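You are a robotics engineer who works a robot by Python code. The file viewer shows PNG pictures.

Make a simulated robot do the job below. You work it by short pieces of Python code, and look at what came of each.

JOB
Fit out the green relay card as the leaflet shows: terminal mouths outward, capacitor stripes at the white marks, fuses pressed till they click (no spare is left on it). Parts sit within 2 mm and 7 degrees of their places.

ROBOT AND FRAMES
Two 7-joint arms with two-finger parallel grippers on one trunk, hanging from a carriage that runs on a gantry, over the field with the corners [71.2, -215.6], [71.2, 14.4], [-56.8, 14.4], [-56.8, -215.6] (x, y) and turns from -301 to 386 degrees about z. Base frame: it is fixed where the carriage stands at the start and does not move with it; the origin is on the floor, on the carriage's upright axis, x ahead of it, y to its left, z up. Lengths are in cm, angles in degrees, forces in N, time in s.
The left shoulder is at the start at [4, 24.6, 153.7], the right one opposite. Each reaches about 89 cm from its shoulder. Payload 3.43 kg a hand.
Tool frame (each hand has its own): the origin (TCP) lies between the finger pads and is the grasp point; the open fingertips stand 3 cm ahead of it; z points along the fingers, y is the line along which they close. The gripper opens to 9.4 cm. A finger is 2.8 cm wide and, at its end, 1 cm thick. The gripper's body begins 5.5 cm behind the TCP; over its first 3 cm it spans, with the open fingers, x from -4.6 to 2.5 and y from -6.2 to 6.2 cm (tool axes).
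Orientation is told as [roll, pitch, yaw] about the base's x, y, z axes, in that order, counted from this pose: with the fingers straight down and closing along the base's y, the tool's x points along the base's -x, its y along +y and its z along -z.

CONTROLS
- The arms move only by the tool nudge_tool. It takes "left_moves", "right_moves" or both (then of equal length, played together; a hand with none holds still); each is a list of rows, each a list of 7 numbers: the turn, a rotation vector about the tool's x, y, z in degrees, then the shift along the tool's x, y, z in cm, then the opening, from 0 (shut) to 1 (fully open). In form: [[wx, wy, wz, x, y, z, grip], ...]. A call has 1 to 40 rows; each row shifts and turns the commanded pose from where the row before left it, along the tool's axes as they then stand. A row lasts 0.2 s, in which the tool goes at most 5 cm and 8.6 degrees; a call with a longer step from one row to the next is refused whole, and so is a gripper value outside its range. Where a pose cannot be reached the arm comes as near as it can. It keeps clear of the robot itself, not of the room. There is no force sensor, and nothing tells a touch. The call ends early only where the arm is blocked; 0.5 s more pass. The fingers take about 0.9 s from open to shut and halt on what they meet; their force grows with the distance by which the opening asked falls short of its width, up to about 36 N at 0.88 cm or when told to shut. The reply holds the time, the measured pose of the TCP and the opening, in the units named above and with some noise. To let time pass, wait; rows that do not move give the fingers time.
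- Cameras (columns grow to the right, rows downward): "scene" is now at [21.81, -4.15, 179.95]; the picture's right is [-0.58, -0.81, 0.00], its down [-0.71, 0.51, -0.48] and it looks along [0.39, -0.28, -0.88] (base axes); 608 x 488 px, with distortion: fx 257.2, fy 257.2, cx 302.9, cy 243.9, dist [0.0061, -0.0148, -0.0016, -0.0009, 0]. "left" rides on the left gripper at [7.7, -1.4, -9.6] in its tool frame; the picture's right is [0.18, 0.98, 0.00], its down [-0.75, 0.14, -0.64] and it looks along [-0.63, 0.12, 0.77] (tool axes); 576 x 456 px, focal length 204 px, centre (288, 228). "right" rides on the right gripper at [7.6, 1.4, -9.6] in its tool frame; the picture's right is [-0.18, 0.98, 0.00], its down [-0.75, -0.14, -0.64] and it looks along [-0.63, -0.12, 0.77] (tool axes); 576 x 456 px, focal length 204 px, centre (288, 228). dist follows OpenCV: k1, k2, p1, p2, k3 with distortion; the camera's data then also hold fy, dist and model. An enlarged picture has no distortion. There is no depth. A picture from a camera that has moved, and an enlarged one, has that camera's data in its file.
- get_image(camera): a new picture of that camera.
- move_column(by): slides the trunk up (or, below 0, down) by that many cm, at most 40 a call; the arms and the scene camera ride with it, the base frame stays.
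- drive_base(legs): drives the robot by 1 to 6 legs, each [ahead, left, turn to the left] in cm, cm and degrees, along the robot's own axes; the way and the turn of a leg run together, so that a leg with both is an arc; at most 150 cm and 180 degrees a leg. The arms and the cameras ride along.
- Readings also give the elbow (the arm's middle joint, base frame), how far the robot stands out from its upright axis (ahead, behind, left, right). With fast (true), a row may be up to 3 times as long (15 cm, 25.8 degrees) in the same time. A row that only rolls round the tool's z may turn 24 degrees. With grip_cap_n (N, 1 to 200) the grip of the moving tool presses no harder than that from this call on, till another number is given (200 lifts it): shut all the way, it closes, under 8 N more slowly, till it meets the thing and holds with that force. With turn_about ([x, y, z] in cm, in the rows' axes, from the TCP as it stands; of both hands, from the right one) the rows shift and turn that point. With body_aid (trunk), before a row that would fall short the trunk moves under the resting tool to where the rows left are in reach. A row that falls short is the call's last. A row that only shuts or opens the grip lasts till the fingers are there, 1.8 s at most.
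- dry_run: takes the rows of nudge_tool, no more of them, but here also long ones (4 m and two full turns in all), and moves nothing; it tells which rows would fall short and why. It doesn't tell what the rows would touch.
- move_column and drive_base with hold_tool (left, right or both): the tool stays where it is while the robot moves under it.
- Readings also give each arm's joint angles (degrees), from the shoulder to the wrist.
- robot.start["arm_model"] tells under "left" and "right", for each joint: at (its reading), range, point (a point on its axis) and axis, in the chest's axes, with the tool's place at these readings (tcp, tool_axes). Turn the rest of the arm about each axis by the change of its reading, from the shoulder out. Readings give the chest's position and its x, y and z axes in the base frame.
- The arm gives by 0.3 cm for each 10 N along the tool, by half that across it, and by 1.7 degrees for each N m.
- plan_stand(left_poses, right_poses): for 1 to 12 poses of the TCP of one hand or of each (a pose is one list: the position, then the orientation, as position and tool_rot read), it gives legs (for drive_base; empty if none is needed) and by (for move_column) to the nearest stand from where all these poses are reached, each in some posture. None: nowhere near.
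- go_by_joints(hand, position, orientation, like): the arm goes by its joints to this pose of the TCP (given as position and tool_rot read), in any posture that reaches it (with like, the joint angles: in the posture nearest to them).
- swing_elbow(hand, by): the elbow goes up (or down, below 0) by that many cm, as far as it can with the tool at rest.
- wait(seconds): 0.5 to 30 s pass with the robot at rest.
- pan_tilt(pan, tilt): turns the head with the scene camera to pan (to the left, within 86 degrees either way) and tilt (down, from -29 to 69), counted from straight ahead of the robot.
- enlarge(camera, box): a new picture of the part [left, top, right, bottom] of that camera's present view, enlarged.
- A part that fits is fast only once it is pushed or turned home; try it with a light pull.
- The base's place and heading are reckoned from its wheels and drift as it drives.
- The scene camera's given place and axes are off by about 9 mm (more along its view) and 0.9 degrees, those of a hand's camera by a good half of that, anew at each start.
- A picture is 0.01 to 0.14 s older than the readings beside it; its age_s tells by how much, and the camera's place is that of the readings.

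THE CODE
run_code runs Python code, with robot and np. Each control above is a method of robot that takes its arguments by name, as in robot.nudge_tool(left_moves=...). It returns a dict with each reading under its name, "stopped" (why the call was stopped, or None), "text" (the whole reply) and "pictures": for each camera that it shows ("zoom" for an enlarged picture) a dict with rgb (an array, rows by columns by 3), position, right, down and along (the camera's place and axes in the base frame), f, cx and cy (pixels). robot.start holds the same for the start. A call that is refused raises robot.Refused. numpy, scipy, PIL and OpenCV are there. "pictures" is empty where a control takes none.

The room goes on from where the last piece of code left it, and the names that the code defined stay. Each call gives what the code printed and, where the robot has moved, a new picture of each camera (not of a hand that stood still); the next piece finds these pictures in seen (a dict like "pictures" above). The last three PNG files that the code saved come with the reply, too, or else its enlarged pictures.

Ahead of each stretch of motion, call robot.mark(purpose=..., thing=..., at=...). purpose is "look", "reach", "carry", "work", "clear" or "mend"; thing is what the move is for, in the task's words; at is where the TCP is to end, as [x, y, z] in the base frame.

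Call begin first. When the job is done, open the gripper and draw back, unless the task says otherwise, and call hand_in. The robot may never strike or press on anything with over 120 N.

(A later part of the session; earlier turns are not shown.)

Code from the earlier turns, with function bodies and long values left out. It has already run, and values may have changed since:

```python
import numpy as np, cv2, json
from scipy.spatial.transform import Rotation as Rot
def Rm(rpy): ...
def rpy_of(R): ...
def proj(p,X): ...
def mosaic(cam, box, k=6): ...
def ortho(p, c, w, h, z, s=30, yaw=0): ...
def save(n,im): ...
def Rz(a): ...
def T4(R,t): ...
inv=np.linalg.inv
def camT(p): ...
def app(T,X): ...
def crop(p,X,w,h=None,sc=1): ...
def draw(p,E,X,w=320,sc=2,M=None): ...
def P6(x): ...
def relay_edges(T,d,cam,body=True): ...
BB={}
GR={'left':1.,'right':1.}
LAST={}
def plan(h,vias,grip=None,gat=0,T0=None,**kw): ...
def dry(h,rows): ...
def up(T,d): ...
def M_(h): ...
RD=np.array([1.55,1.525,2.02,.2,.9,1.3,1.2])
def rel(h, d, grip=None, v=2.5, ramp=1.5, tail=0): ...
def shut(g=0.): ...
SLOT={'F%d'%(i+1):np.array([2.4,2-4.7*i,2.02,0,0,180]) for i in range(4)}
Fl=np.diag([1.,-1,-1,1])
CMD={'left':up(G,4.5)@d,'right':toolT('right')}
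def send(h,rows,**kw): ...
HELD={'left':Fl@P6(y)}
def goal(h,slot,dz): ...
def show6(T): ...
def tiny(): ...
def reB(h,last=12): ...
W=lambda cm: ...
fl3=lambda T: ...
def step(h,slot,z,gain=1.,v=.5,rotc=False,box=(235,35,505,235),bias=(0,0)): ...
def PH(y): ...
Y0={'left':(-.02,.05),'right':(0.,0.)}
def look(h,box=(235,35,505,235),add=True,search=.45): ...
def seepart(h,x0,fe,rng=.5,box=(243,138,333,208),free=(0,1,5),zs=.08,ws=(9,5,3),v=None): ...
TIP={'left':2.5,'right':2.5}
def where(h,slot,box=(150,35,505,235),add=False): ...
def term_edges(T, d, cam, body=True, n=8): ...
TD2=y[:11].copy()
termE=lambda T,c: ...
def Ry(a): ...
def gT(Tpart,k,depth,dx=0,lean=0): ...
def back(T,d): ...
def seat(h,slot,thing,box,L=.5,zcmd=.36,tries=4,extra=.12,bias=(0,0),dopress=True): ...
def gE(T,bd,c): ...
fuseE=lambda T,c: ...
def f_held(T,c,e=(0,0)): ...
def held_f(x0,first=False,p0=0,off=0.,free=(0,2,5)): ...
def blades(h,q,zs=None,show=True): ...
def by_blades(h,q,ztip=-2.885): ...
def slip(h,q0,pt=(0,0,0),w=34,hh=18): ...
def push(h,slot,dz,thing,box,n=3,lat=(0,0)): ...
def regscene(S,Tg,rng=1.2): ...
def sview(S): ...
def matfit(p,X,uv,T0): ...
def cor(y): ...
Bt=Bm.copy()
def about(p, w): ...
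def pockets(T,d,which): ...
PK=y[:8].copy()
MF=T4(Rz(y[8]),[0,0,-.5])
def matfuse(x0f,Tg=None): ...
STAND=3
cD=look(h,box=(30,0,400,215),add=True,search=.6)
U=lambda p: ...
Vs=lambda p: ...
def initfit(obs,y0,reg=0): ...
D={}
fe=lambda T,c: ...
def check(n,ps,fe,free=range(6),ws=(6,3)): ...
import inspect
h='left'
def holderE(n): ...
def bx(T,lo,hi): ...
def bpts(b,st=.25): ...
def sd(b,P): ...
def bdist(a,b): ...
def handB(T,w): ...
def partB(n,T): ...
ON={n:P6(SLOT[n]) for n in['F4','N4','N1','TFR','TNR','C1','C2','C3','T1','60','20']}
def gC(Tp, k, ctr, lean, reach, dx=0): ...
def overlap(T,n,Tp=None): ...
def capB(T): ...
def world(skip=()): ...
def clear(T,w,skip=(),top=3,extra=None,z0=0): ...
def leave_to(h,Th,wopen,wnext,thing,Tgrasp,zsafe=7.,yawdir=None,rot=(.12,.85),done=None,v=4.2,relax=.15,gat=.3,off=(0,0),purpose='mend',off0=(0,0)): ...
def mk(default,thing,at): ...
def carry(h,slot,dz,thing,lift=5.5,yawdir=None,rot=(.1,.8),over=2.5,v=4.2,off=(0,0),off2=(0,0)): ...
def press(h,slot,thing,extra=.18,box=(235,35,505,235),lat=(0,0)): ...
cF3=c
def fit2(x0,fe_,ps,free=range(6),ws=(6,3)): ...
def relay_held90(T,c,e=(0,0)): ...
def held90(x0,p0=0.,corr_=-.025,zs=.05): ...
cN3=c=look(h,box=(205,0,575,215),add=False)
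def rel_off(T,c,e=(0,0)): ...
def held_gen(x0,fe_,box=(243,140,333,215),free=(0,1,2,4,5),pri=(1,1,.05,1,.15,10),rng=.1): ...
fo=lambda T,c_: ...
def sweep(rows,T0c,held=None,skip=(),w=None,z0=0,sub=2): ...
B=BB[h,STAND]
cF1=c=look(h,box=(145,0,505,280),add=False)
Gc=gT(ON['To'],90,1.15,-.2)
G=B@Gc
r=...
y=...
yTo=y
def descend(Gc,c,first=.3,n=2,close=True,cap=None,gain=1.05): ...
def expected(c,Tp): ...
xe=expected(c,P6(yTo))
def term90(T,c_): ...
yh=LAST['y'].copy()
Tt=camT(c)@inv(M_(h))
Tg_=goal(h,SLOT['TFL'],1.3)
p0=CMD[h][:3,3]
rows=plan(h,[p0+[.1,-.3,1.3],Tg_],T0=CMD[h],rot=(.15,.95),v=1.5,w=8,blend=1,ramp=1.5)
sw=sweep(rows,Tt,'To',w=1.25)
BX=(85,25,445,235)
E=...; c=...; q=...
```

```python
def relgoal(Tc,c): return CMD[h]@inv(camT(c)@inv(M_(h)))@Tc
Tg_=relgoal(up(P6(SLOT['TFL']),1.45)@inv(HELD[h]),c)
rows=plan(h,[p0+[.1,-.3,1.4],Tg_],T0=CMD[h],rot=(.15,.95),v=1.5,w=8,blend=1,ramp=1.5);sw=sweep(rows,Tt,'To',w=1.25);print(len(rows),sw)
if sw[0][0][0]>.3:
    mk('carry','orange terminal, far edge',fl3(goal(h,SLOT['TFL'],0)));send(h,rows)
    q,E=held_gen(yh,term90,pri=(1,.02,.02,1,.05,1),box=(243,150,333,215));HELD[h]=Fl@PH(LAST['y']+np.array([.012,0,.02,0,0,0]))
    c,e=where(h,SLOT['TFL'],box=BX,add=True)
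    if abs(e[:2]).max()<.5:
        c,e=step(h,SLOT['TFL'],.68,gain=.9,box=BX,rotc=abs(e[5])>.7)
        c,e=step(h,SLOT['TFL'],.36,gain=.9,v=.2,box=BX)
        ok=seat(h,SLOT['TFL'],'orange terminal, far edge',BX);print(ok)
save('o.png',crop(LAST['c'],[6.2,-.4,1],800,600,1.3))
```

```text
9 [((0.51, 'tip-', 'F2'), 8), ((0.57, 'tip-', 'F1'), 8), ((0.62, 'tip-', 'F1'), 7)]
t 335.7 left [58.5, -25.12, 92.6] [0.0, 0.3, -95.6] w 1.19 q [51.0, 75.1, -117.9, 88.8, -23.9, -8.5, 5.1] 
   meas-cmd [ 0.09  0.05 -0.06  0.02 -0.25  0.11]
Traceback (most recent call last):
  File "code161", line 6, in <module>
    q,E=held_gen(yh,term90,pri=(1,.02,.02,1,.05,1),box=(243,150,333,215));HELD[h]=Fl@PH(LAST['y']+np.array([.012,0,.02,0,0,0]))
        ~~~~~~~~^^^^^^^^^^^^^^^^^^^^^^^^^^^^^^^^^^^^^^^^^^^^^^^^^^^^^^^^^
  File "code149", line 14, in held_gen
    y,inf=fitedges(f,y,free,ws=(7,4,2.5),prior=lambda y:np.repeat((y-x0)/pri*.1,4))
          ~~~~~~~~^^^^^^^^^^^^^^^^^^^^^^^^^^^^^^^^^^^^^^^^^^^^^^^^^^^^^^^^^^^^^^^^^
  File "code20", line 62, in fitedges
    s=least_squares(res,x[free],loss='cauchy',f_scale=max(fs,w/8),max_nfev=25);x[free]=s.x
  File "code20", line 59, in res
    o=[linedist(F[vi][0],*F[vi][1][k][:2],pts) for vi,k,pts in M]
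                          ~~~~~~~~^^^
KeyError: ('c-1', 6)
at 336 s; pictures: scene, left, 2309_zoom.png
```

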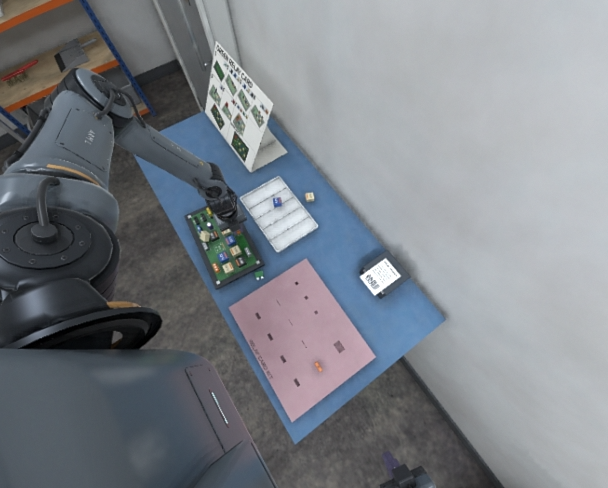

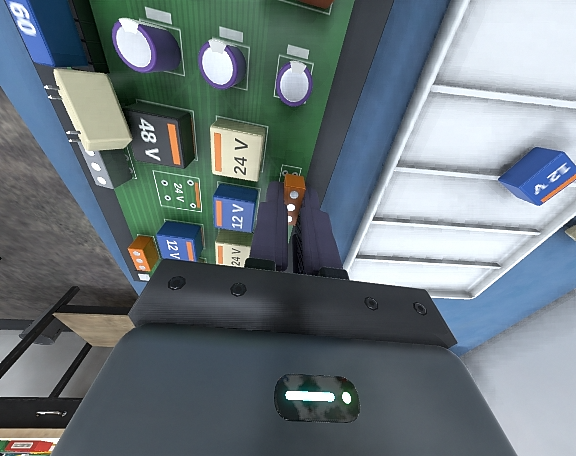

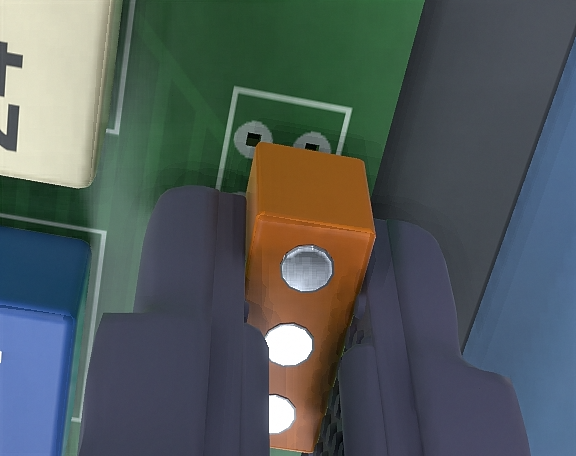

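```python
def term90(T,c_):
    E=term_edges(T,TD2[:7]+np.array([.01,.01,.01,0,0,0,0]),c_,n=10);o={}
    for k,(a,b,ch) in E.items():
        hide=(abs(a[1])>.5 and abs(b[1])>.5 and a[1]*b[1]>0) or(max(a[1],b[1])<-.15 and a[0]<.4)
        o[k]=(a,b,'hide' if hide else ch)
    return o
q,E=held_gen(yh,term90,pri=(1,.02,.02,1,.05,1),box=(243,150,333,215));HELD[h]=Fl@PH(LAST['y']+np.array([.012,0,.02,0,0,0]))
c,e=where(h,SLOT['TFL'],box=BX,add=True)
if abs(e[:2]).max()<.5:
    c,e=step(h,SLOT['TFL'],.68,gain=.9,box=BX,rotc=abs(e[5])>.7)
    c,e=step(h,SLOT['TFL'],.36,gain=.9,v=.2,box=BX)
    ok=seat(h,SLOT['TFL'],'orange terminal, far edge',BX);print(ok)
save('o.png',crop(LAST['c'],[6.2,-.4,1],800,600,1.3))
```

```text
held [  0.254   0.002  -1.815   0.05    0.196 -89.881] med 0.28 inl 0.77 n 111
pnp holes 4 marks 11 rms 0.062 vs predicted [-0.02  0.   -0.02  0.15 -0.02 -0.02]
   part-slot [ 0.174  0.134  1.452  0.077 -0.028  0.065]
t 336.7 left [58.24, -25.15, 91.92] [0.0, 0.3, -95.5] w 1.19 q [49.9, 74.1, -117.9, 87.6, -22.8, -8.3, 5.4] 
   meas-cmd [ 0.09 -0.06 -0.22  0.09 -0.27 -0.02]
pnp holes 4 marks 11 rms 0.065 vs predicted [ 0.06  0.01 -0.06  0.08 -0.04  0.03]
   part-slot [-0.065  0.068  0.747  0.039 -0.     0.263]
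t 337.6 left [58.25, -25.19, 91.62] [0.0, 0.3, -95.5] w 1.19 q [49.6, 73.6, -117.9, 87.2, -22.5, -8.3, 5.6] 
   meas-cmd [ 0.15 -0.01 -0.24  0.05 -0.25 -0.1 ]
pnp holes 4 marks 10 rms 0.063 vs predicted [ 0.    0.06  0.02  0.04 -0.04  0.04]
   part-slot [-0.004 -0.058  0.441  0.055 -0.035  0.257]
t 338.4 left [58.2, -25.26, 91.57] [0.0, 0.3, -95.5] w 1.19 q [49.4, 73.4, -117.9, 87.0, -22.4, -8.3, 5.6] 
   meas-cmd [ 0.12 -0.   -0.28  0.01 -0.34  0.03]
pnp holes 4 marks 11 rms 0.086 vs predicted [0.02 0.02 0.05 0.12 0.03 0.02]
   part-slot [-0.016 -0.037  0.354  0.077 -0.055  0.252]
t 339.1 left [58.31, -25.29, 91.17] [0.0, 0.2, -95.5] w 1.19 q [48.9, 72.8, -117.9, 86.2, -22.0, -7.9, 5.7] 
   meas-cmd [ 0.1  -0.01 -0.18 -0.05 -0.36 -0.09]
pnp holes 4 marks 10 rms 0.070 vs predicted [-0.01  0.01 -0.07  0.17 -0.04 -0.01]
   part-slot [-0.002 -0.035 -0.012  0.014  0.003  0.232]
True
at 339 s; pictures: scene, left, o.png
```

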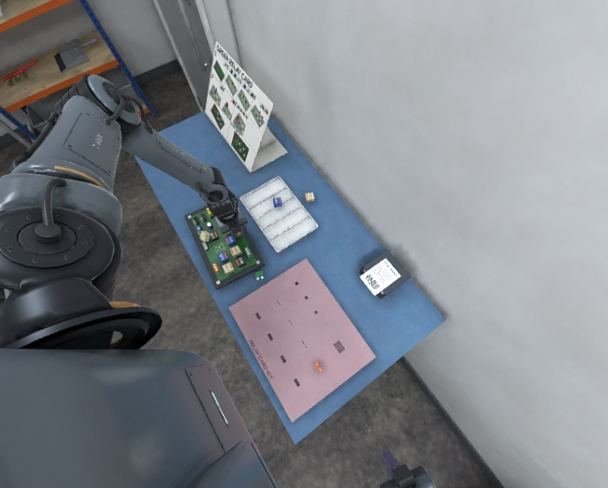

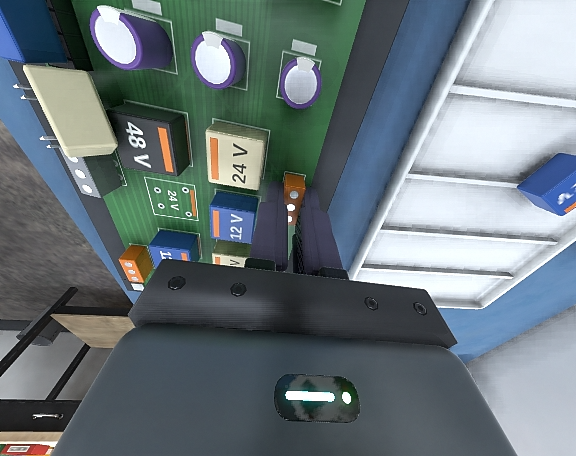

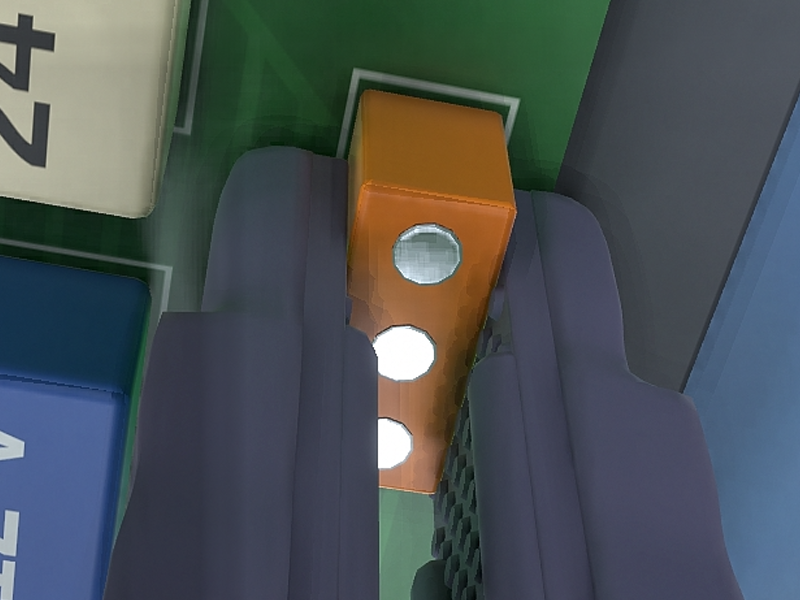

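```python
ON['TFL']=P6(SLOT['TFL']);reB(h,last=8);B=BB[h,STAND];cT=LAST['c']
relB=lambda T,c_:{k:v_ for k,v_ in relay_edges(T,RD,c_).items() if k[0]!='s'}
y=fit2(D['Rb'],relB,[cF1,cF3,cD]);D['Rb']=y;ON['Rb']=P6(y)
y=fit2(D['Tg'],termE,[cF1,cF3,cN3]);D['Tg']=y;ON['Tg']=P6(y)
print(np.round(ON['Rb'],3))
def fastclear(T,w,Wp,only=None):
    H=handB(T,w);m=(9,)
    for i,a in H.items():
        d=sd(a,Wp[0]);j=d.argmin();lo=a[0][2,3]-np.abs(a[0][2,:3])@a[1]
        m=min(m,(d[j],i,Wp[1][j]),(lo,i,'floor'))
    return (round(float(m[0]),2),*m[1:])
def wpts(skip):
    P=[];N=[]
    for n,b in world(skip).items():p=bpts(b,.2);P.append(p);N+=[n]*len(p)
    return np.vstack(P),N
Wp=wpts(['Rb']);keep=np.linalg.norm(Wp[0]-[-5,3,2],axis=1)<9;Wp=(Wp[0][keep],[n for n,k_ in zip(Wp[1],keep) if k_])
res=[]
for k in(0,90):
  for lean in range(-180,180,15):
    T=gC(ON['Rb'],k,1.01,lean,0,0)
    if T[2,2]>-.5:continue
    o=[]
    for dx in np.arange(-2,2.1,.5):
        for reach in(-.8,-.4,0,.4):
            T=gC(ON['Rb'],k,1.01,lean,reach,dx);a=overlap(T,'Rb')
            if a[0]>1.2:o.append((fastclear(T,3.6,Wp),dx,reach,a))
    o.sort(key=lambda x:-x[0][0]);print(k,lean,'axis',(-T[:3,2]).round(2),o[0],'|',o[2])
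```

```text
B [ -5.579  52.2   -23.928  87.508]
fit2 [ -4.367   2.944   1.62  220.691 -21.686 -69.041] [-0.   -0.01 -0.01 -0.12 -0.41 -0.2 ] med 0.78 inl 0.57
fit2 [ -6.546  -0.428   1.888   0.467  10.148 180.153] [ 0.   -0.   -0.    0.85  0.03  0.32] med 1.08 inl 0.48
[[ 0.332 -0.622  0.709 -4.367]
 [-0.868 -0.496 -0.028  2.944]
 [ 0.37  -0.606 -0.705  1.62 ]
 [ 0.     0.     0.     1.   ]]
0 -180 axis [-0.71  0.03  0.7 ] ((-0.2, 'tip-', 'Tg'), np.float64(0.5), -0.4, (np.float64(1.44), array([-0.2,  2.7]))) | ((-0.25, 'tip-', 'floor'), np.float64(1.0), 0, (np.float64(1.9), array([-0.4,  2.5])))
0 -165 axis [-0.77  0.25  0.58] ((-0.16, 'tip-', 'floor'), np.float64(0.5), -0.4, (np.float64(1.61), array([-0.1,  2.6]))) | ((-0.28, 'tip-', 'Tg'), np.float64(0.0), -0.4, (np.float64(1.76), array([0.2, 2.7])))
0 105 axis [ 0.14 -0.83  0.54] ((-0.44, 'tip-', 'Tg'), np.float64(1.5), 0, (np.float64(1.22), array([-1. ,  2.2]))) | ((-0.49, 'tip-', 'Tg'), np.float64(1.0), -0.4, (np.float64(1.44), array([-0.8,  2.4])))
0 120 axis [-0.07 -0.74  0.67] ((-0.3, 'tip-', 'Tg'), np.float64(1.5), 0.4, (np.float64(1.46), array([-1. ,  2.3]))) | ((-0.46, 'tip-', 'Tg'), np.float64(1.0), 0, (np.float64(1.83), array([-0.8,  2.3])))
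0 135 axis [-0.27 -0.59  0.76] ((-0.13, 'tip-', 'Tg'), np.float64(1.5), 0.4, (np.float64(1.53), array([-0.8,  2.4]))) | ((-0.38, 'tip-', 'Tg'), np.float64(1.0), 0.4, (np.float64(2.53), array([-0.6,  2.3])))
0 150 axis [-0.45 -0.41  0.79] ((0.01, 'tip+', '60'), np.float64(1.5), 0.4, (np.float64(1.68), array([-0.7,  2.4]))) | ((-0.23, 'tip-', 'Tg'), np.float64(1.0), 0.4, (np.float64(2.51), array([-0.5,  2.3])))
0 165 axis [-0.6  -0.2   0.78] ((-0.02, 'tip-', 'Tg'), np.float64(1.0), 0, (np.float64(1.82), array([-0.5,  2.5]))) | ((-0.16, 'tip+', '60'), np.float64(1.5), 0, (np.float64(1.28), array([-0.7,  2.6])))
90 -180 axis [-0.71  0.03  0.7 ] ((-0.46, 'tip-', 'floor'), np.float64(-1.5), 0, (np.float64(1.4), array([0.7, 2.5]))) | ((-0.47, 'tip-', '60'), np.float64(-1.0), 0.4, (np.float64(2.66), array([0.5, 2.3])))
90 -165 axis [-0.52  0.16  0.84] ((-0.21, 'tip-', '60'), np.float64(-1.5), 0, (np.float64(1.26), array([0.7, 2.6]))) | ((-0.45, 'tip-', '60'), np.float64(-1.0), 0, (np.float64(1.8), array([0.5, 2.5])))
90 -150 axis [-0.3   0.27  0.91] ((-0.3, 'tip-', '60'), np.float64(-1.5), 0.4, (np.float64(1.67), array([0.7, 2.4]))) | ((-0.47, 'tip-', '60'), np.float64(-1.0), 0, (np.float64(1.68), array([0.6, 2.5])))
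90 -135 axis [-0.06  0.37  0.93] ((-0.24, 'tip-', 'C3_3'), np.float64(2.0), 0.4, (np.float64(1.34), array([-1. ,  2.2]))) | ((-0.48, 'tip-', '60'), np.float64(1.0), -0.4, (np.float64(1.75), array([-0.5,  2.5])))
90 -120 axis [0.18 0.44 0.88] ((-0.31, 'tip-', '60'), np.float64(1.5), -0.4, (np.float64(1.27), array([-0.8,  2.5]))) | ((-0.42, 'tip-', '60'), np.float64(1.5), 0.4, (np.float64(2.13), array([-0.8,  2.1])))
90 -105 axis [0.42 0.49 0.77] ((-0.43, 'tip-', '60'), np.float64(1.0), -0.4, (np.float64(1.77), array([-0.6,  2.5]))) | ((-0.48, 'tip-', '60'), np.float64(0.0), -0.8, (np.float64(1.41), array([0.2, 2.6])))
90 -90 axis [0.62 0.5  0.61] ((-0.48, 'tip-', '60'), np.float64(-1.0), -0.4, (np.float64(1.54), array([0.7, 2.5]))) | ((-0.48, 'tip-', '60'), np.float64(-0.5), -0.4, (np.float64(2.09), array([0.5, 2.4])))
90 165 axis [-0.85 -0.1   0.52] ((-0.3, 'tip-', '60'), np.float64(-0.5), -0.4, (np.float64(1.58), array([0.1, 2.6]))) | ((-0.42, 'tip-', '60'), np.float64(0.0), -0.4, (np.float64(1.74), array([-0.2,  2.7])))
at 339 s; pictures: none, as the robot has not moved
```

```python
def phi_need(lean,dx,reach,marg=.12):
    a=np.radians(lean);P=[(d*np.cos(a)-reach*np.sin(a),-d*np.sin(a)-reach*np.cos(a)) for d in(dx-1.4,dx+1.4)]
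    for ph in range(0,60):
        p=np.radians(ph);lo=-((1.35*np.cos(p)+.81*np.sin(p))+.2)
        if min(x*np.cos(p)-z*np.sin(p) for x,z in P)>lo+marg:return ph
o=[]
for lean in range(100,150,5):
    oo=[]
    for dx in np.arange(1.0,2.3,.1):
        for reach in np.arange(0,1.3,.2):
            T=gC(ON['Rb'],0,1.01,lean,reach,dx);a=overlap(T,'Rb')
            if a[0]>1.15:oo.append((fastclear(T,3.55,Wp),round(dx,1),round(reach,1),float(a[0]),phi_need(lean,dx,reach)))
    oo=[x for x in oo if x[-1] is not None and x[-1]<=24];oo.sort(key=lambda x:-x[0][0]);print(lean,oo[:1],[x for x in oo if x[3]>1.5][:1])
save('o.png',np.hstack([draw(p,relB(ON['Rb'],p['position']),[-5.3,2.6,2],w=520,sc=s) for p,s in((cF1,.55),(cF3,.5),(cD,1.1))]))
```

```text
100 [((-0.26, 'tip-', 'Tg'), np.float64(1.9), np.float64(1.0), 1.26, 2)] [((-0.36, 'tip-', 'Tg'), np.float64(1.7), np.float64(0.8), 1.61, 0)]
105 [((-0.2, 'tip-', 'Tg'), np.float64(1.9), np.float64(1.0), 1.23, 6)] [((-0.28, 'tip-', 'Tg'), np.float64(1.8), np.float64(1.2), 1.69, 9)]
110 [((-0.2, 'tip-', 'Tg'), np.float64(1.8), np.float64(0.8), 1.27, 7)] [((-0.2, 'tip-', 'Tg'), np.float64(1.8), np.float64(1.2), 1.68, 14)]
115 [((-0.04, 'tip-', 'Tg'), np.float64(2.0), np.float64(1.2), 1.18, 18)] [((-0.2, 'tip-', 'Tg'), np.float64(1.7), np.float64(0.8), 1.51, 11)]
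120 [((0.06, 'tip-', 'Tg'), np.float64(2.0), np.float64(1.2), 1.22, 23)] [((-0.14, 'tip-', 'Tg'), np.float64(1.8), np.float64(1.0), 1.53, 19)]
125 [((0.06, 'tip-', 'Tg'), np.float64(1.9), np.float64(0.8), 1.17, 21)] [((-0.04, 'tip-', 'Tg'), np.float64(1.8), np.float64(1.0), 1.56, 24)]
130 [((0.06, 'tip-', 'Tg'), np.float64(1.8), np.float64(0.6), 1.2, 21)] [((-0.04, 'tip-', 'Tg'), np.float64(1.7), np.float64(0.8), 1.63, 24)]
135 [((0.07, 'tip-', 'Tg'), np.float64(1.7), np.float64(0.4), 1.2, 21)] [((-0.03, 'tip-', 'Tg'), np.float64(1.6), np.float64(0.6), 1.65, 24)]
140 [((-0.03, 'tip-', 'Tg'), np.float64(1.5), np.float64(0.2), 1.23, 20)] [((-0.03, 'tip-', 'Tg'), np.float64(1.5), np.float64(0.4), 1.56, 24)]
145 [((-0.02, 'tip-', 'Tg'), np.float64(1.4), np.float64(0.2), 1.44, 24)] [((-0.12, 'tip-', 'Tg'), np.float64(1.3), np.float64(0.2), 1.59, 23)]
at 339 s; pictures: o.png
```

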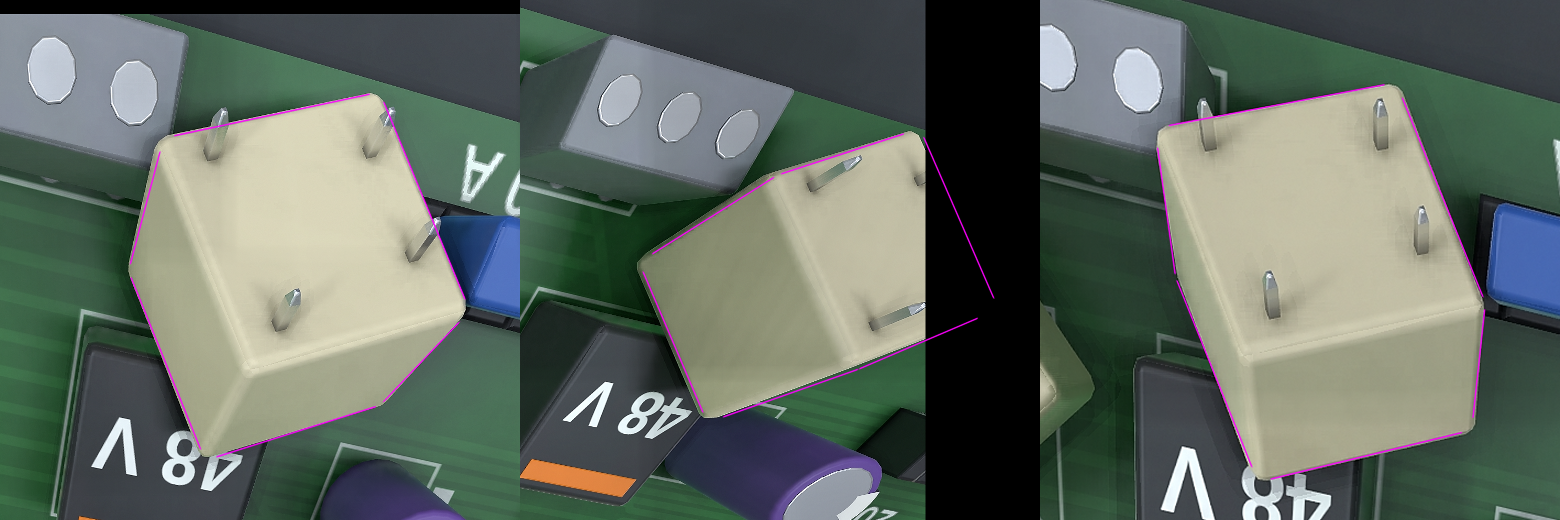

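```python
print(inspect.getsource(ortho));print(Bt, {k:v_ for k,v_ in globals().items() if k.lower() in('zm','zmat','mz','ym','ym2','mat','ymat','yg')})
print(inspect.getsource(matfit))
S=mosaic('scene',[170,170,400,450]);qs=sview(S)
```

```text
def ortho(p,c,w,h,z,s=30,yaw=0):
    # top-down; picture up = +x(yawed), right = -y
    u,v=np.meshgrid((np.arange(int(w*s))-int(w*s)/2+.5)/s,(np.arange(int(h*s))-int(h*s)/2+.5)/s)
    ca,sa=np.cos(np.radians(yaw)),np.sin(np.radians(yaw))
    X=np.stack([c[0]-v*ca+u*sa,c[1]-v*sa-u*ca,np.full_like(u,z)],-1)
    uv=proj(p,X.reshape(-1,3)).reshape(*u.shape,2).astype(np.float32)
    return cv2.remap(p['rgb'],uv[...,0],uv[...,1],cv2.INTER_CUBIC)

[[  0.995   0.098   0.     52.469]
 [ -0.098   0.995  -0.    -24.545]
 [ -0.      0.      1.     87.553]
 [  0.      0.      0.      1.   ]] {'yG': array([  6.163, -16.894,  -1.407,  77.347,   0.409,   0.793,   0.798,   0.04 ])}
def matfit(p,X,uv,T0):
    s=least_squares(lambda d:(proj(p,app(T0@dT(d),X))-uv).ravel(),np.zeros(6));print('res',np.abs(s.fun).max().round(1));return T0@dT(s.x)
at 339 s; pictures: 2390_zoom.png, 2391_zoom.png, 2392_zoom.png
```

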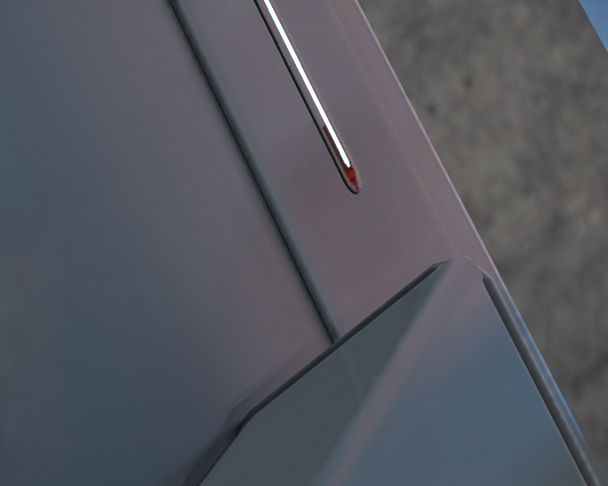

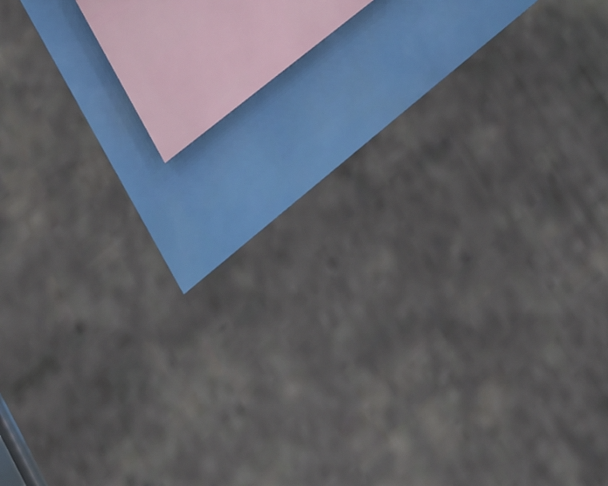

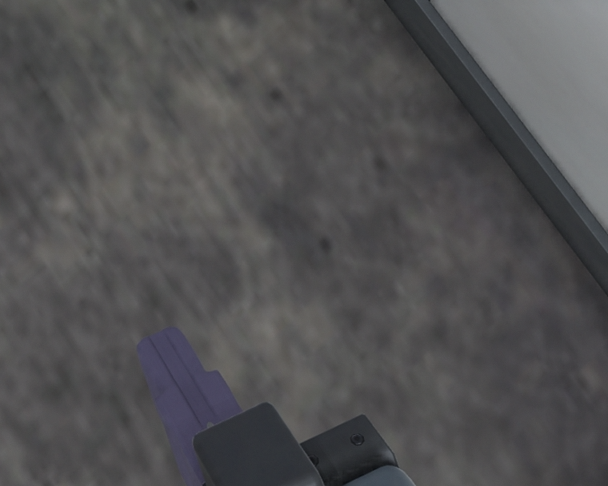

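```python
def gridim(p,c,w,hh,z,s=16,st=5):
    im=ortho(p,c,w,hh,z,s).copy()
    for x in np.arange(np.ceil((c[0]-hh/2)/st)*st,c[0]+hh/2,st):
        v_=int((c[0]-x+hh/2)*s);cv2.line(im,(0,v_),(im.shape[1],v_),(255,255,0),1);cv2.putText(im,str(int(x)),(2,v_-2),0,.45,(255,255,0),1)
    for y_ in np.arange(np.ceil((c[1]-w/2)/st)*st,c[1]+w/2,st):
        u_=int((c[1]-y_+w/2)*s);cv2.line(im,(u_,0),(u_,im.shape[0]),(255,255,0),1);cv2.putText(im,str(int(y_)),(u_+2,12),0,.45,(255,255,0),1)
    return im
save('o.png',gridim(qs,[2,-22],90,44,-.5))
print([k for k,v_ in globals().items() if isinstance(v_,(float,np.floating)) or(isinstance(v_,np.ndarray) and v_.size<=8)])
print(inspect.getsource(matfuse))
```

```text
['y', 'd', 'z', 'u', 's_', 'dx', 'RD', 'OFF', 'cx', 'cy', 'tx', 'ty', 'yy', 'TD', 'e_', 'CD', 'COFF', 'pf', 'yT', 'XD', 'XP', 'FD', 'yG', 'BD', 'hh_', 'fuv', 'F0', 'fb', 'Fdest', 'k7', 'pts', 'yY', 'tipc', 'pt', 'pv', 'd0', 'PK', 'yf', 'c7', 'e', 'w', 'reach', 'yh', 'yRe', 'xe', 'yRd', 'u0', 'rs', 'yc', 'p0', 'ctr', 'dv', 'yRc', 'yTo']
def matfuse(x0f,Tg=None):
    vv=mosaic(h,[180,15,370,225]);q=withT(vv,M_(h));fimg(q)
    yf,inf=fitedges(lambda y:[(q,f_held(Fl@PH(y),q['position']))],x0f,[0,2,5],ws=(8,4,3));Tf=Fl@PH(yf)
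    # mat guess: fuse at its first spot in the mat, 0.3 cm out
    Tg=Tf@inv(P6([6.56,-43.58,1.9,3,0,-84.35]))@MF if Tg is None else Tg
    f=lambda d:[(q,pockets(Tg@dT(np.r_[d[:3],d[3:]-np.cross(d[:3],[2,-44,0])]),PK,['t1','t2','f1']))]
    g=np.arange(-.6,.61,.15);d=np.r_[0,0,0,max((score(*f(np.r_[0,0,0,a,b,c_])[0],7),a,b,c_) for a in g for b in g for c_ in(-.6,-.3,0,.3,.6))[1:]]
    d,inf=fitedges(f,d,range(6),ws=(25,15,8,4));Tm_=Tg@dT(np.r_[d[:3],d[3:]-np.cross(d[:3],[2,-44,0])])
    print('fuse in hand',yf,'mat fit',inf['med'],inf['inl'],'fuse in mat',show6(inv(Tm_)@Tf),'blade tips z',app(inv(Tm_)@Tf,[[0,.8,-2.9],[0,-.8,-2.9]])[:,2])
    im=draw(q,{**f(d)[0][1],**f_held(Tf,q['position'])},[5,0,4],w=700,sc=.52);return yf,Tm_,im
at 339 s; pictures: o.png
```

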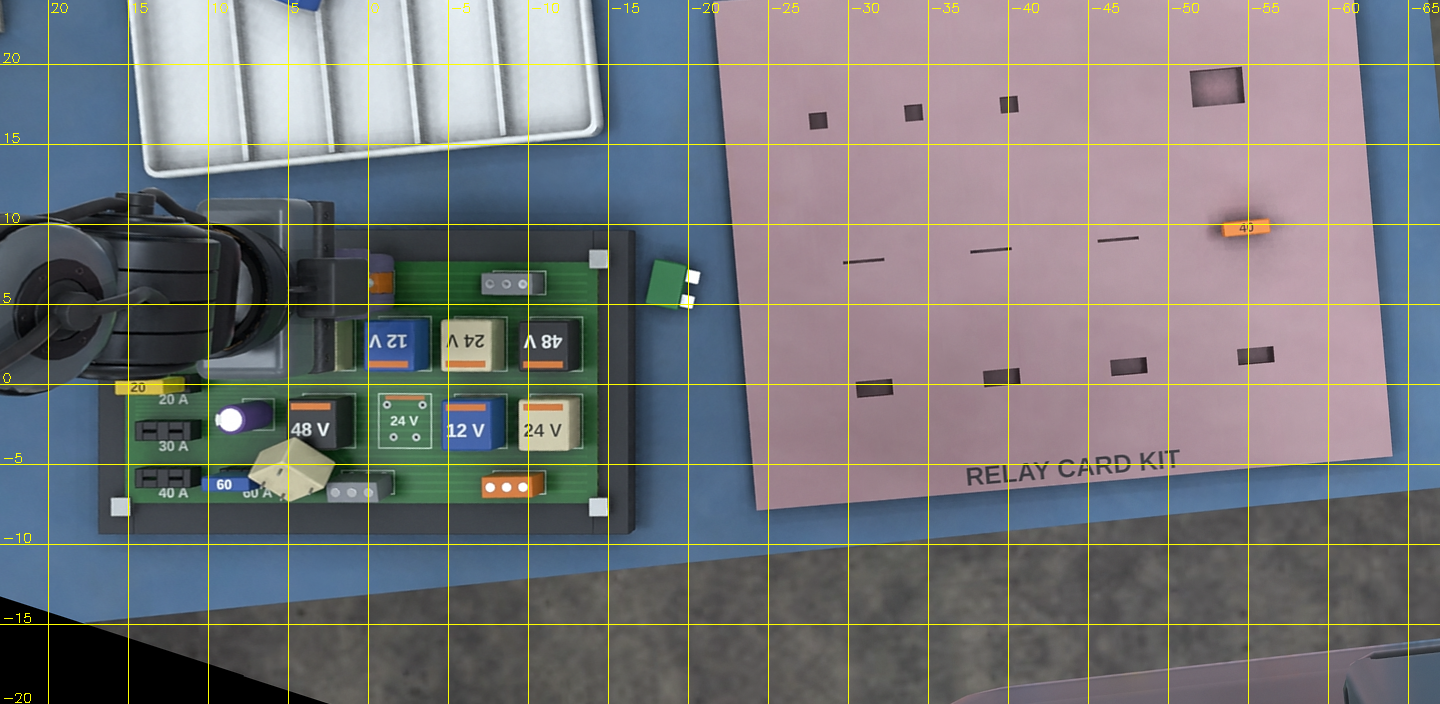

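```python
print(PK,show6(MF))
zt=-.5
G1=gC(ON['Rb'],0,1.01,135,.5,1.6);H1=inv(G1)@ON['Rb']
def sidepose(x,y_,yaw,phi,zs):
    # relay on its -x face, top toward card direction yaw, tipped by phi toward its top
    R=Rz(yaw)@Ry(phi)@np.array([[0,0,1.],[0,-1,0],[1,0,0]]);p=np.radians(phi);hc=1.35*np.cos(p)+.81*np.sin(p)+.2
    return T4(R,np.array([x,y_,zs+hc])+R[:,2]*1.01)
Ps=sidepose(-3,-27.5,180,22,zt);print(Ps.round(2));G1b=Ps@inv(H1)
P2=sidepose(-2.6,-27.5,180,0,zt)
G2=gC(P2,180,1.01,-40,.0,0);G3=gC(P6(SLOT['N2']),180,1.01,-40,.0,0)
for T in(G1,G1b,G2,G3):print(rpy_of((B@T)[:3,:3]).round(1),(B@T)[:3,3].round(1),'cam',app(T,[7.7,-1.4,-9.6]).round(1),'axis',-T[:3,2].round(2))
print(clear(G1b,3.,z0=zt),clear(G2,3.8,z0=zt),clear(G3,3.6,['Rb']),overlap(G2,'Rb',P2))
def longrows(Ts,T0=None):
    T=CMD[h] if T0 is None else T0;o=[]
    for Tn in Ts:
        d=inv(T)@Tn;o.append([*map(float,Rot.from_matrix(d[:3,:3]).as_rotvec(degrees=True)),*map(float,d[:3,3]),.4]);T=Tn
    return o
mid=T4(Rm([0,0,-115]),[47,-36,100])
seq=[up(CMD[h],5),B@back(G1,4),B@G1,B@back(G1,5),mid,B@up(G1b,4),B@G1b,B@up(G1b,5),T4(Rm([0,0,-90]),[47,-51,98]),B@back(G2,3),B@G2,B@up(G2,6),B@up(G3,4),B@G3]
print(robot.dry_run(left_moves=longrows(seq))['text'])
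```

```text
[ -3.638 -29.156   7.977   0.507   1.145   4.343   0.096   1.292] [ 0.     0.    -0.5    0.     0.     5.707]
[[ -0.37   0.    -0.93  -3.94]
 [  0.     1.     0.   -27.5 ]
 [  0.93   0.    -0.37   0.88]
 [  0.     0.     0.     1.  ]]
[ 38.6  13.7 -46.3] [ 45.5 -20.8  92.1] cam [-16.    1.   12.9] axis [-0.27 -0.59  0.76]
[  0.  -23.  174.4] [ 49.  -51.2  90.4] cam [ 10.3 -26.1   8.8] axis [0.39 0.   0.92]
[  0.  -50.   -5.6] [ 44.7 -50.8  90.5] cam [-17.2 -28.9   3.3] axis [-0.77  0.    0.64]
[ 0.  40.  -5.6] [ 51.5 -26.6  90.8] cam [-0.2 -4.1 15.6] axis [ 0.64 -0.    0.77]
[(0.12, 'tip+', 'floor'), (0.12, 'tip-', 'floor'), (2.59, 'fin+', 'floor')] [(0.35, 'cam', 'floor'), (0.48, 'tip-', 'floor'), (0.48, 'tip+', 'floor')] [(0.11, 'tip+', 'floor'), (0.11, 'tip-', 'floor'), (0.38, 'tip-', 'N3')] (np.float64(2.94), array([-0.2,  2.4]))
every row is in reach
at 339 s; pictures: scene
```

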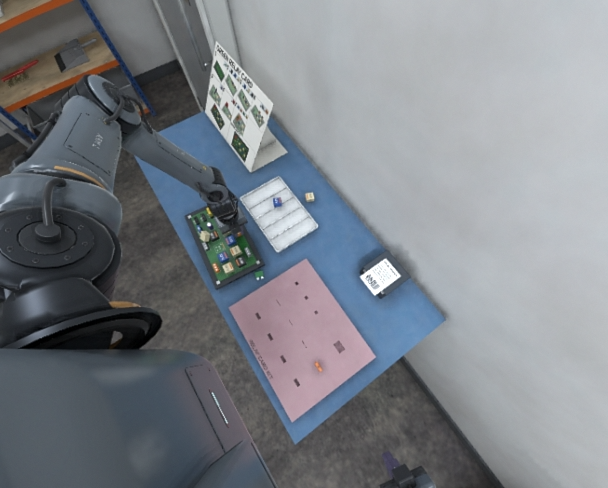

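```python
Th=B@back(G1,3.);Tt=camT(cT)@inv(M_(h))
g0=GR[h];GR[h]=W(1.75);z=B[2,3]+3+5.6
rows=plan(h,[[*CMD[h][:2,3],z-.5],(B@back(G1,5.5))[:3,3],Th],T0=CMD[h],grip=W(3.6),gat=.3,rot=(.15,.85),blend=2.5,v=3.5,ramp=2);GR[h]=g0
sw=sweep(rows[2:],Tt@np.linalg.multi_dot([T4(Rot.from_rotvec(r_[:3],degrees=True).as_matrix(),r_[3:6]) for r_ in rows[:2]]));print(len(rows),sw)
t=dry(h,rows)
if sw[0][0][0]>.12 and 'every row' in t:
    robot.mark(purpose='clear',thing='orange terminal',at=[*fl3(CMD[h])[:2],round(z,1)])
    send(h,[[0,0,0,0,0,-.12,GR[h]]]+shut(W(1.75)))
    mk('reach','upside-down 24 V relay',fl3(B@G1));send(h,rows)
    c=look(h,box=(145,45,505,255));print(show6(inv(G1)@camT(c)@inv(M_(h))))
    save('o.png',draw(c,{**relB(ON['Rb'],c['position']),**{('t',k):v_ for k,v_ in termE(ON['Tg'],c['position']).items()}},[-5.5,2.3,2],w=900,sc=1.3))
else: tiny()
```

```text
12 [((0.98, 'tip-', 'Tg'), 9), ((1.28, 'tip-', 'Tg'), 9), ((1.58, 'tip-', 'Tg'), 8)]
dry 12 every row is in reach
t 340.0 left [58.31, -25.29, 91.17] [0.0, 0.2, -95.5] w 1.77 q [48.9, 72.8, -117.9, 86.2, -22.0, -7.9, 5.7] 
   meas-cmd [ 0.1  -0.02 -0.19 -0.06 -0.36  0.03]
t 343.0 left [44.46, -22.36, 94.52] [38.5, 14.0, -46.3] w 3.55 q [18.8, 72.1, -123.9, 98.2, 48.0, -58.0, 18.9] 
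   meas-cmd [ 0.01  0.06  0.13  0.19 -0.2  -0.08]
pnp holes 1 marks 15 rms 0.067 vs predicted [ 0.03  0.04 -0.06 -0.21  0.07 -0.04]
[ 0.158 -0.326 -3.25   0.02   0.092  0.064]
at 343 s; pictures: scene, left, o.png
```

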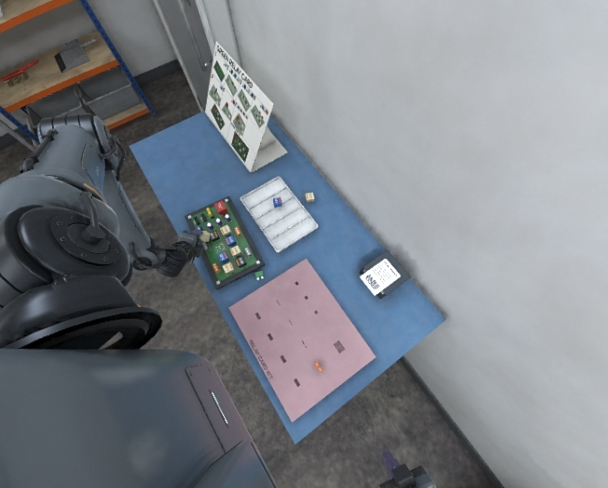

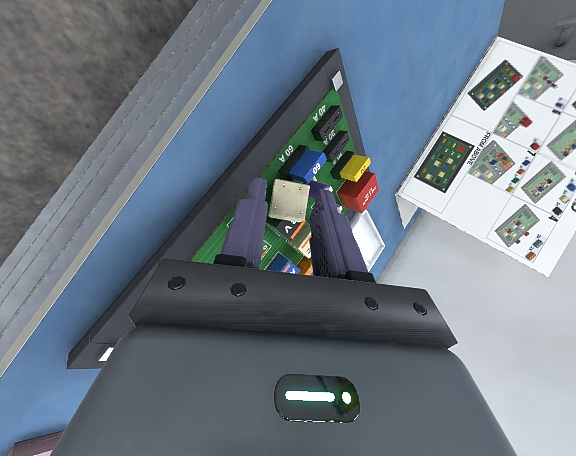

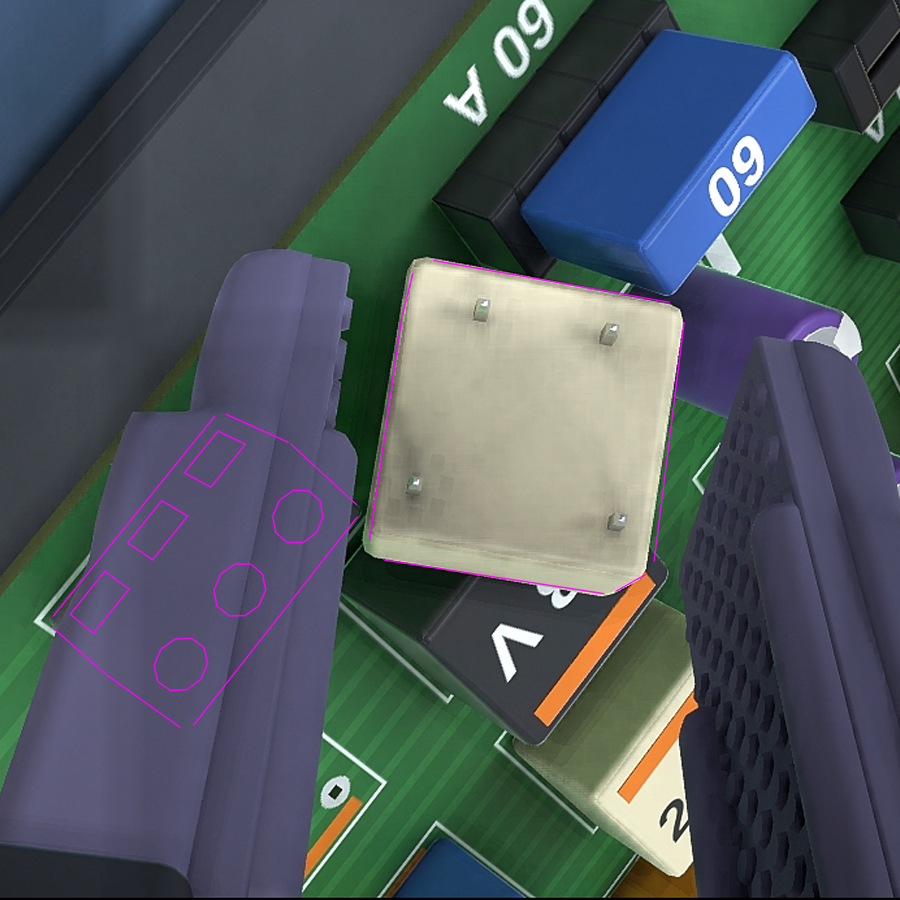

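```python
cB=c
y=fit2(D['Rb'],relB,[cB,cF1,cF3,cD],ws=(10,6,3));y1=fit2(y,relB,[cB,cD],ws=(6,3));D['Rb']=y1;ON['Rb']=P6(y1)
y60=fit2(SLOT['60'],fuseE,[cB,cF1,cD],ws=(8,4))
G1=gC(ON['Rb'],0,1.01,135,.5,1.6);print(clear(G1,3.55,['Rb']))
Tt=camT(c)@inv(M_(h));send(h,rel(h,inv(Tt)@back(G1,1.1),v=1.2))
c=look(h,box=(145,45,505,255),add=False);print(show6(inv(G1)@camT(c)@inv(M_(h))))
save('o.png',draw(c,{**relB(ON['Rb'],c['position']),**{('t',k):v_ for k,v_ in termE(ON['Tg'],c['position']).items()}},[-5.5,2.3,2],w=900,sc=1.3))
```

```text
fit2 [ -4.366   2.942   1.628 222.082 -20.91  -69.979] [ 0.   -0.    0.01  1.39  0.78 -0.94] med 0.68 inl 0.60
fit2 [ -4.377   2.909   1.54  218.496 -22.123 -69.652] [-0.01 -0.03 -0.09 -3.59 -1.21  0.33] med 0.59 inl 0.71
fit2 [-5.831  6.447  3.185 -0.197 -0.889 -0.056] [-0.03  0.05 -0.02 -0.2  -0.89 -0.06] med 0.21 inl 0.78
[(0.04, 'tip-', 'Tg'), (0.24, 'tip+', '60'), (0.33, 'tip-', 'floor')]
t 344.1 left [45.49, -21.05, 93.3] [36.5, 14.4, -47.8] w 3.55 q [19.6, 72.9, -121.0, 95.5, 38.0, -54.6, 24.1] 
   meas-cmd [ 0.13  0.4  -0.14  0.06 -0.18 -0.04]
pnp holes 0 marks 11 rms 0.084 vs predicted [ 0.01  0.09 -0.09 -0.14  0.02 -0.24]
[ 0.049  0.083 -1.19   0.092  0.313 -0.332]
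at 344 s; pictures: scene, left, o.png
```

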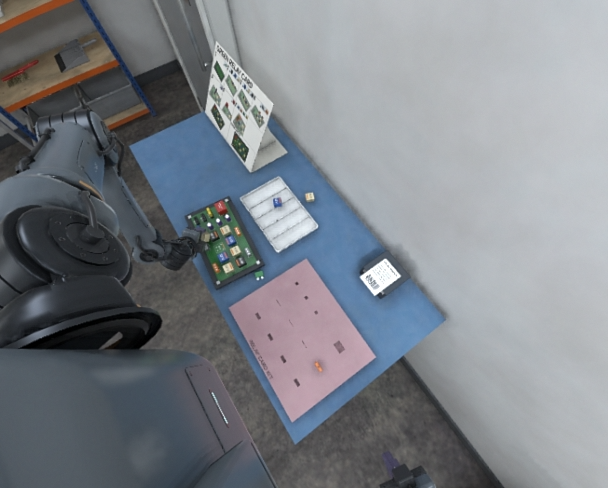

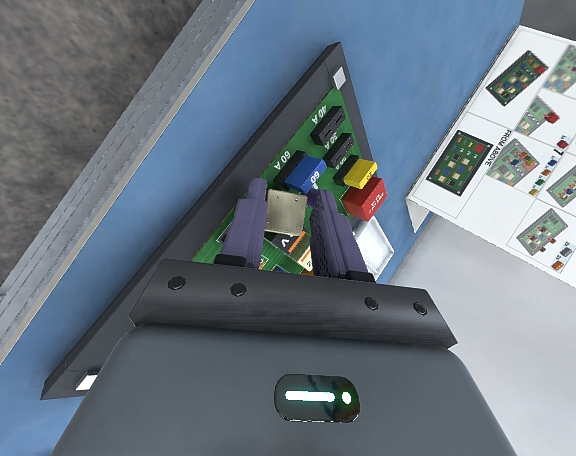

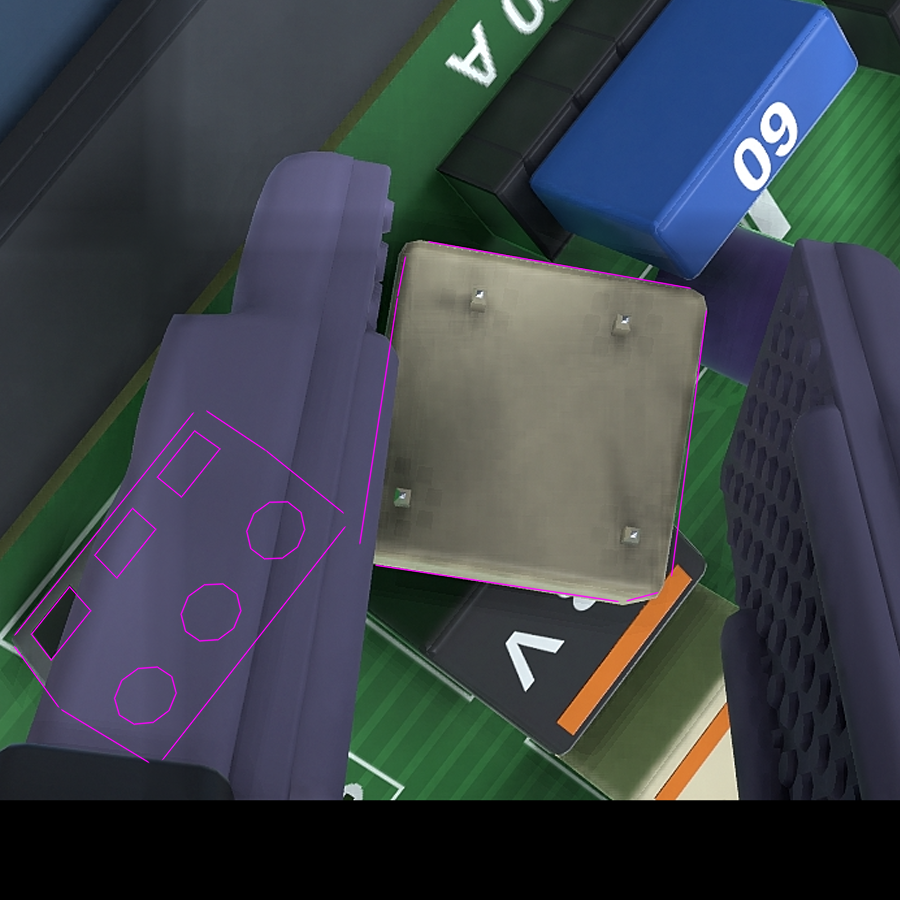

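```python
def uncrop(p,X,w,sc,uv): return proj(p,X)[0]+(np.array(uv,float)-w/2)/sc
Tn=ON['Rb'];PINS=np.array([[1,1.1,-2.52],[1,-1.1,-2.52],[-1,.7,-2.52],[-1,-.7,-2.52]])
obs=[]
for p,X,w_,sc,L in((c,[-5.5,2.3,2],900,1.3,[(479,293),(625,319),(401,494),(634,535)]),(cB,[-5.5,2.3,2],900,1.3,[(481,305),(611,331),(413,480),(620,521)]),(cD,[-5.3,2.6,2],520,1.1,[(163,101),(341,101),(382,207),(230,272)]),(cF1,[-5.3,2.6,2],520,.55,[(222,110),(392,108),(437,218),(297,291)])):
    pr_=proj(p,app(Tn,PINS))
    for uv in L:
        u=uncrop(p,X,w_,sc,uv);i=np.linalg.norm(pr_-u,axis=1).argmin();obs.append((p,PINS[i],u))
y,rs=initfit(obs,D['Rb']);print(y,rs,[np.abs(proj(p,app(P6(y),X))-u).max().round(1) for p,X,u in obs])
D['Rb']=y;ON['Rb']=P6(y);G1=gC(ON['Rb'],0,1.01,135,.5,1.6);print(clear(G1,3.55,['Rb']),overlap(G1,'Rb'));print(show6(inv(G1)@camT(c)@inv(M_(h))))
tiny()
```

```text
[ -4.352   2.964   1.548 222.049 -19.788 -69.047] 3.6 [np.float64(0.3), np.float64(0.5), np.float64(0.3), np.float64(1.3), np.float64(2.5), np.float64(3.6), np.float64(1.6), np.float64(2.8), np.float64(1.4), np.float64(2.4), np.float64(1.6), np.float64(2.0), np.float64(1.6), np.float64(1.2), np.float64(0.7), np.float64(1.8)]
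[(-0.1, 'tip-', 'Tg'), (0.19, 'tip-', 'floor'), (0.31, 'tip+', '60')] (np.float64(1.51), array([-0.8,  2.4]))
[ 0.187  0.378 -1.119  3.497 -1.871  1.525]
at 344 s; pictures: o.png
```

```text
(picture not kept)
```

```python
y=(y+np.array([-4.366,2.942,1.628,222.082,-20.91,-69.979]))/2;D['Rb']=y;ON['Rb']=P6(y)
G1=gC(ON['Rb'],0,1.01,135,.5,1.62)@T4(np.eye(3),[0,.08,0]);print(clear(G1,3.55,['Rb']),overlap(G1,'Rb'))
descend(G1,c,first=.25,close=False,gain=1.)
c=look(h,box=(145,45,505,255),add=False);d=show6(inv(G1)@camT(c)@inv(M_(h)));print(d)
im0=draw(c,relB(ON['Rb'],c['position']),[-5.5,2.3,2],w=750,sc=1.1)
if abs(d[:3]).max()<.25:
    send(h,shut(),grip_cap_n=15)
    c=look(h,box=(145,45,505,255),add=False)
save('o.png',np.hstack([im0,draw(c,relB(ON['Rb'],c['position']),[-5.5,2.3,2],w=750,sc=1.1)]))
```

```text
[(-0.05, 'tip-', 'Tg'), (0.28, 'tip-', 'floor'), (0.39, 'tip+', '60')] (np.float64(1.51), array([-0.8,  2.4]))
t 345.0 left [45.82, -20.58, 92.18] [40.3, 14.3, -46.3] w 3.55 q [17.9, 69.3, -121.3, 91.0, 42.4, -56.7, 24.2] 
   meas-cmd [ 0.07  0.03  0.22  0.21 -0.15 -0.13]
pnp holes 0 marks 8 rms 0.076 vs predicted [ 0.16 -0.03 -0.17 -0.23  0.19 -0.1 ]
[-0.059 -0.012 -0.048  0.118 -0.263  0.346]
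t 346.1 left [45.82, -20.6, 92.2] [40.3, 14.3, -46.3] w 3.02 q [17.9, 69.3, -121.3, 91.1, 42.5, -56.7, 24.2] 
   meas-cmd [ 0.06  0.02  0.21  0.21 -0.14 -0.15]
pnp holes 0 marks 7 rms 0.080 vs predicted [ 0.13  0.03 -0.15 -0.24  0.08 -0.04]
at 346 s; pictures: scene, left, o.png
```

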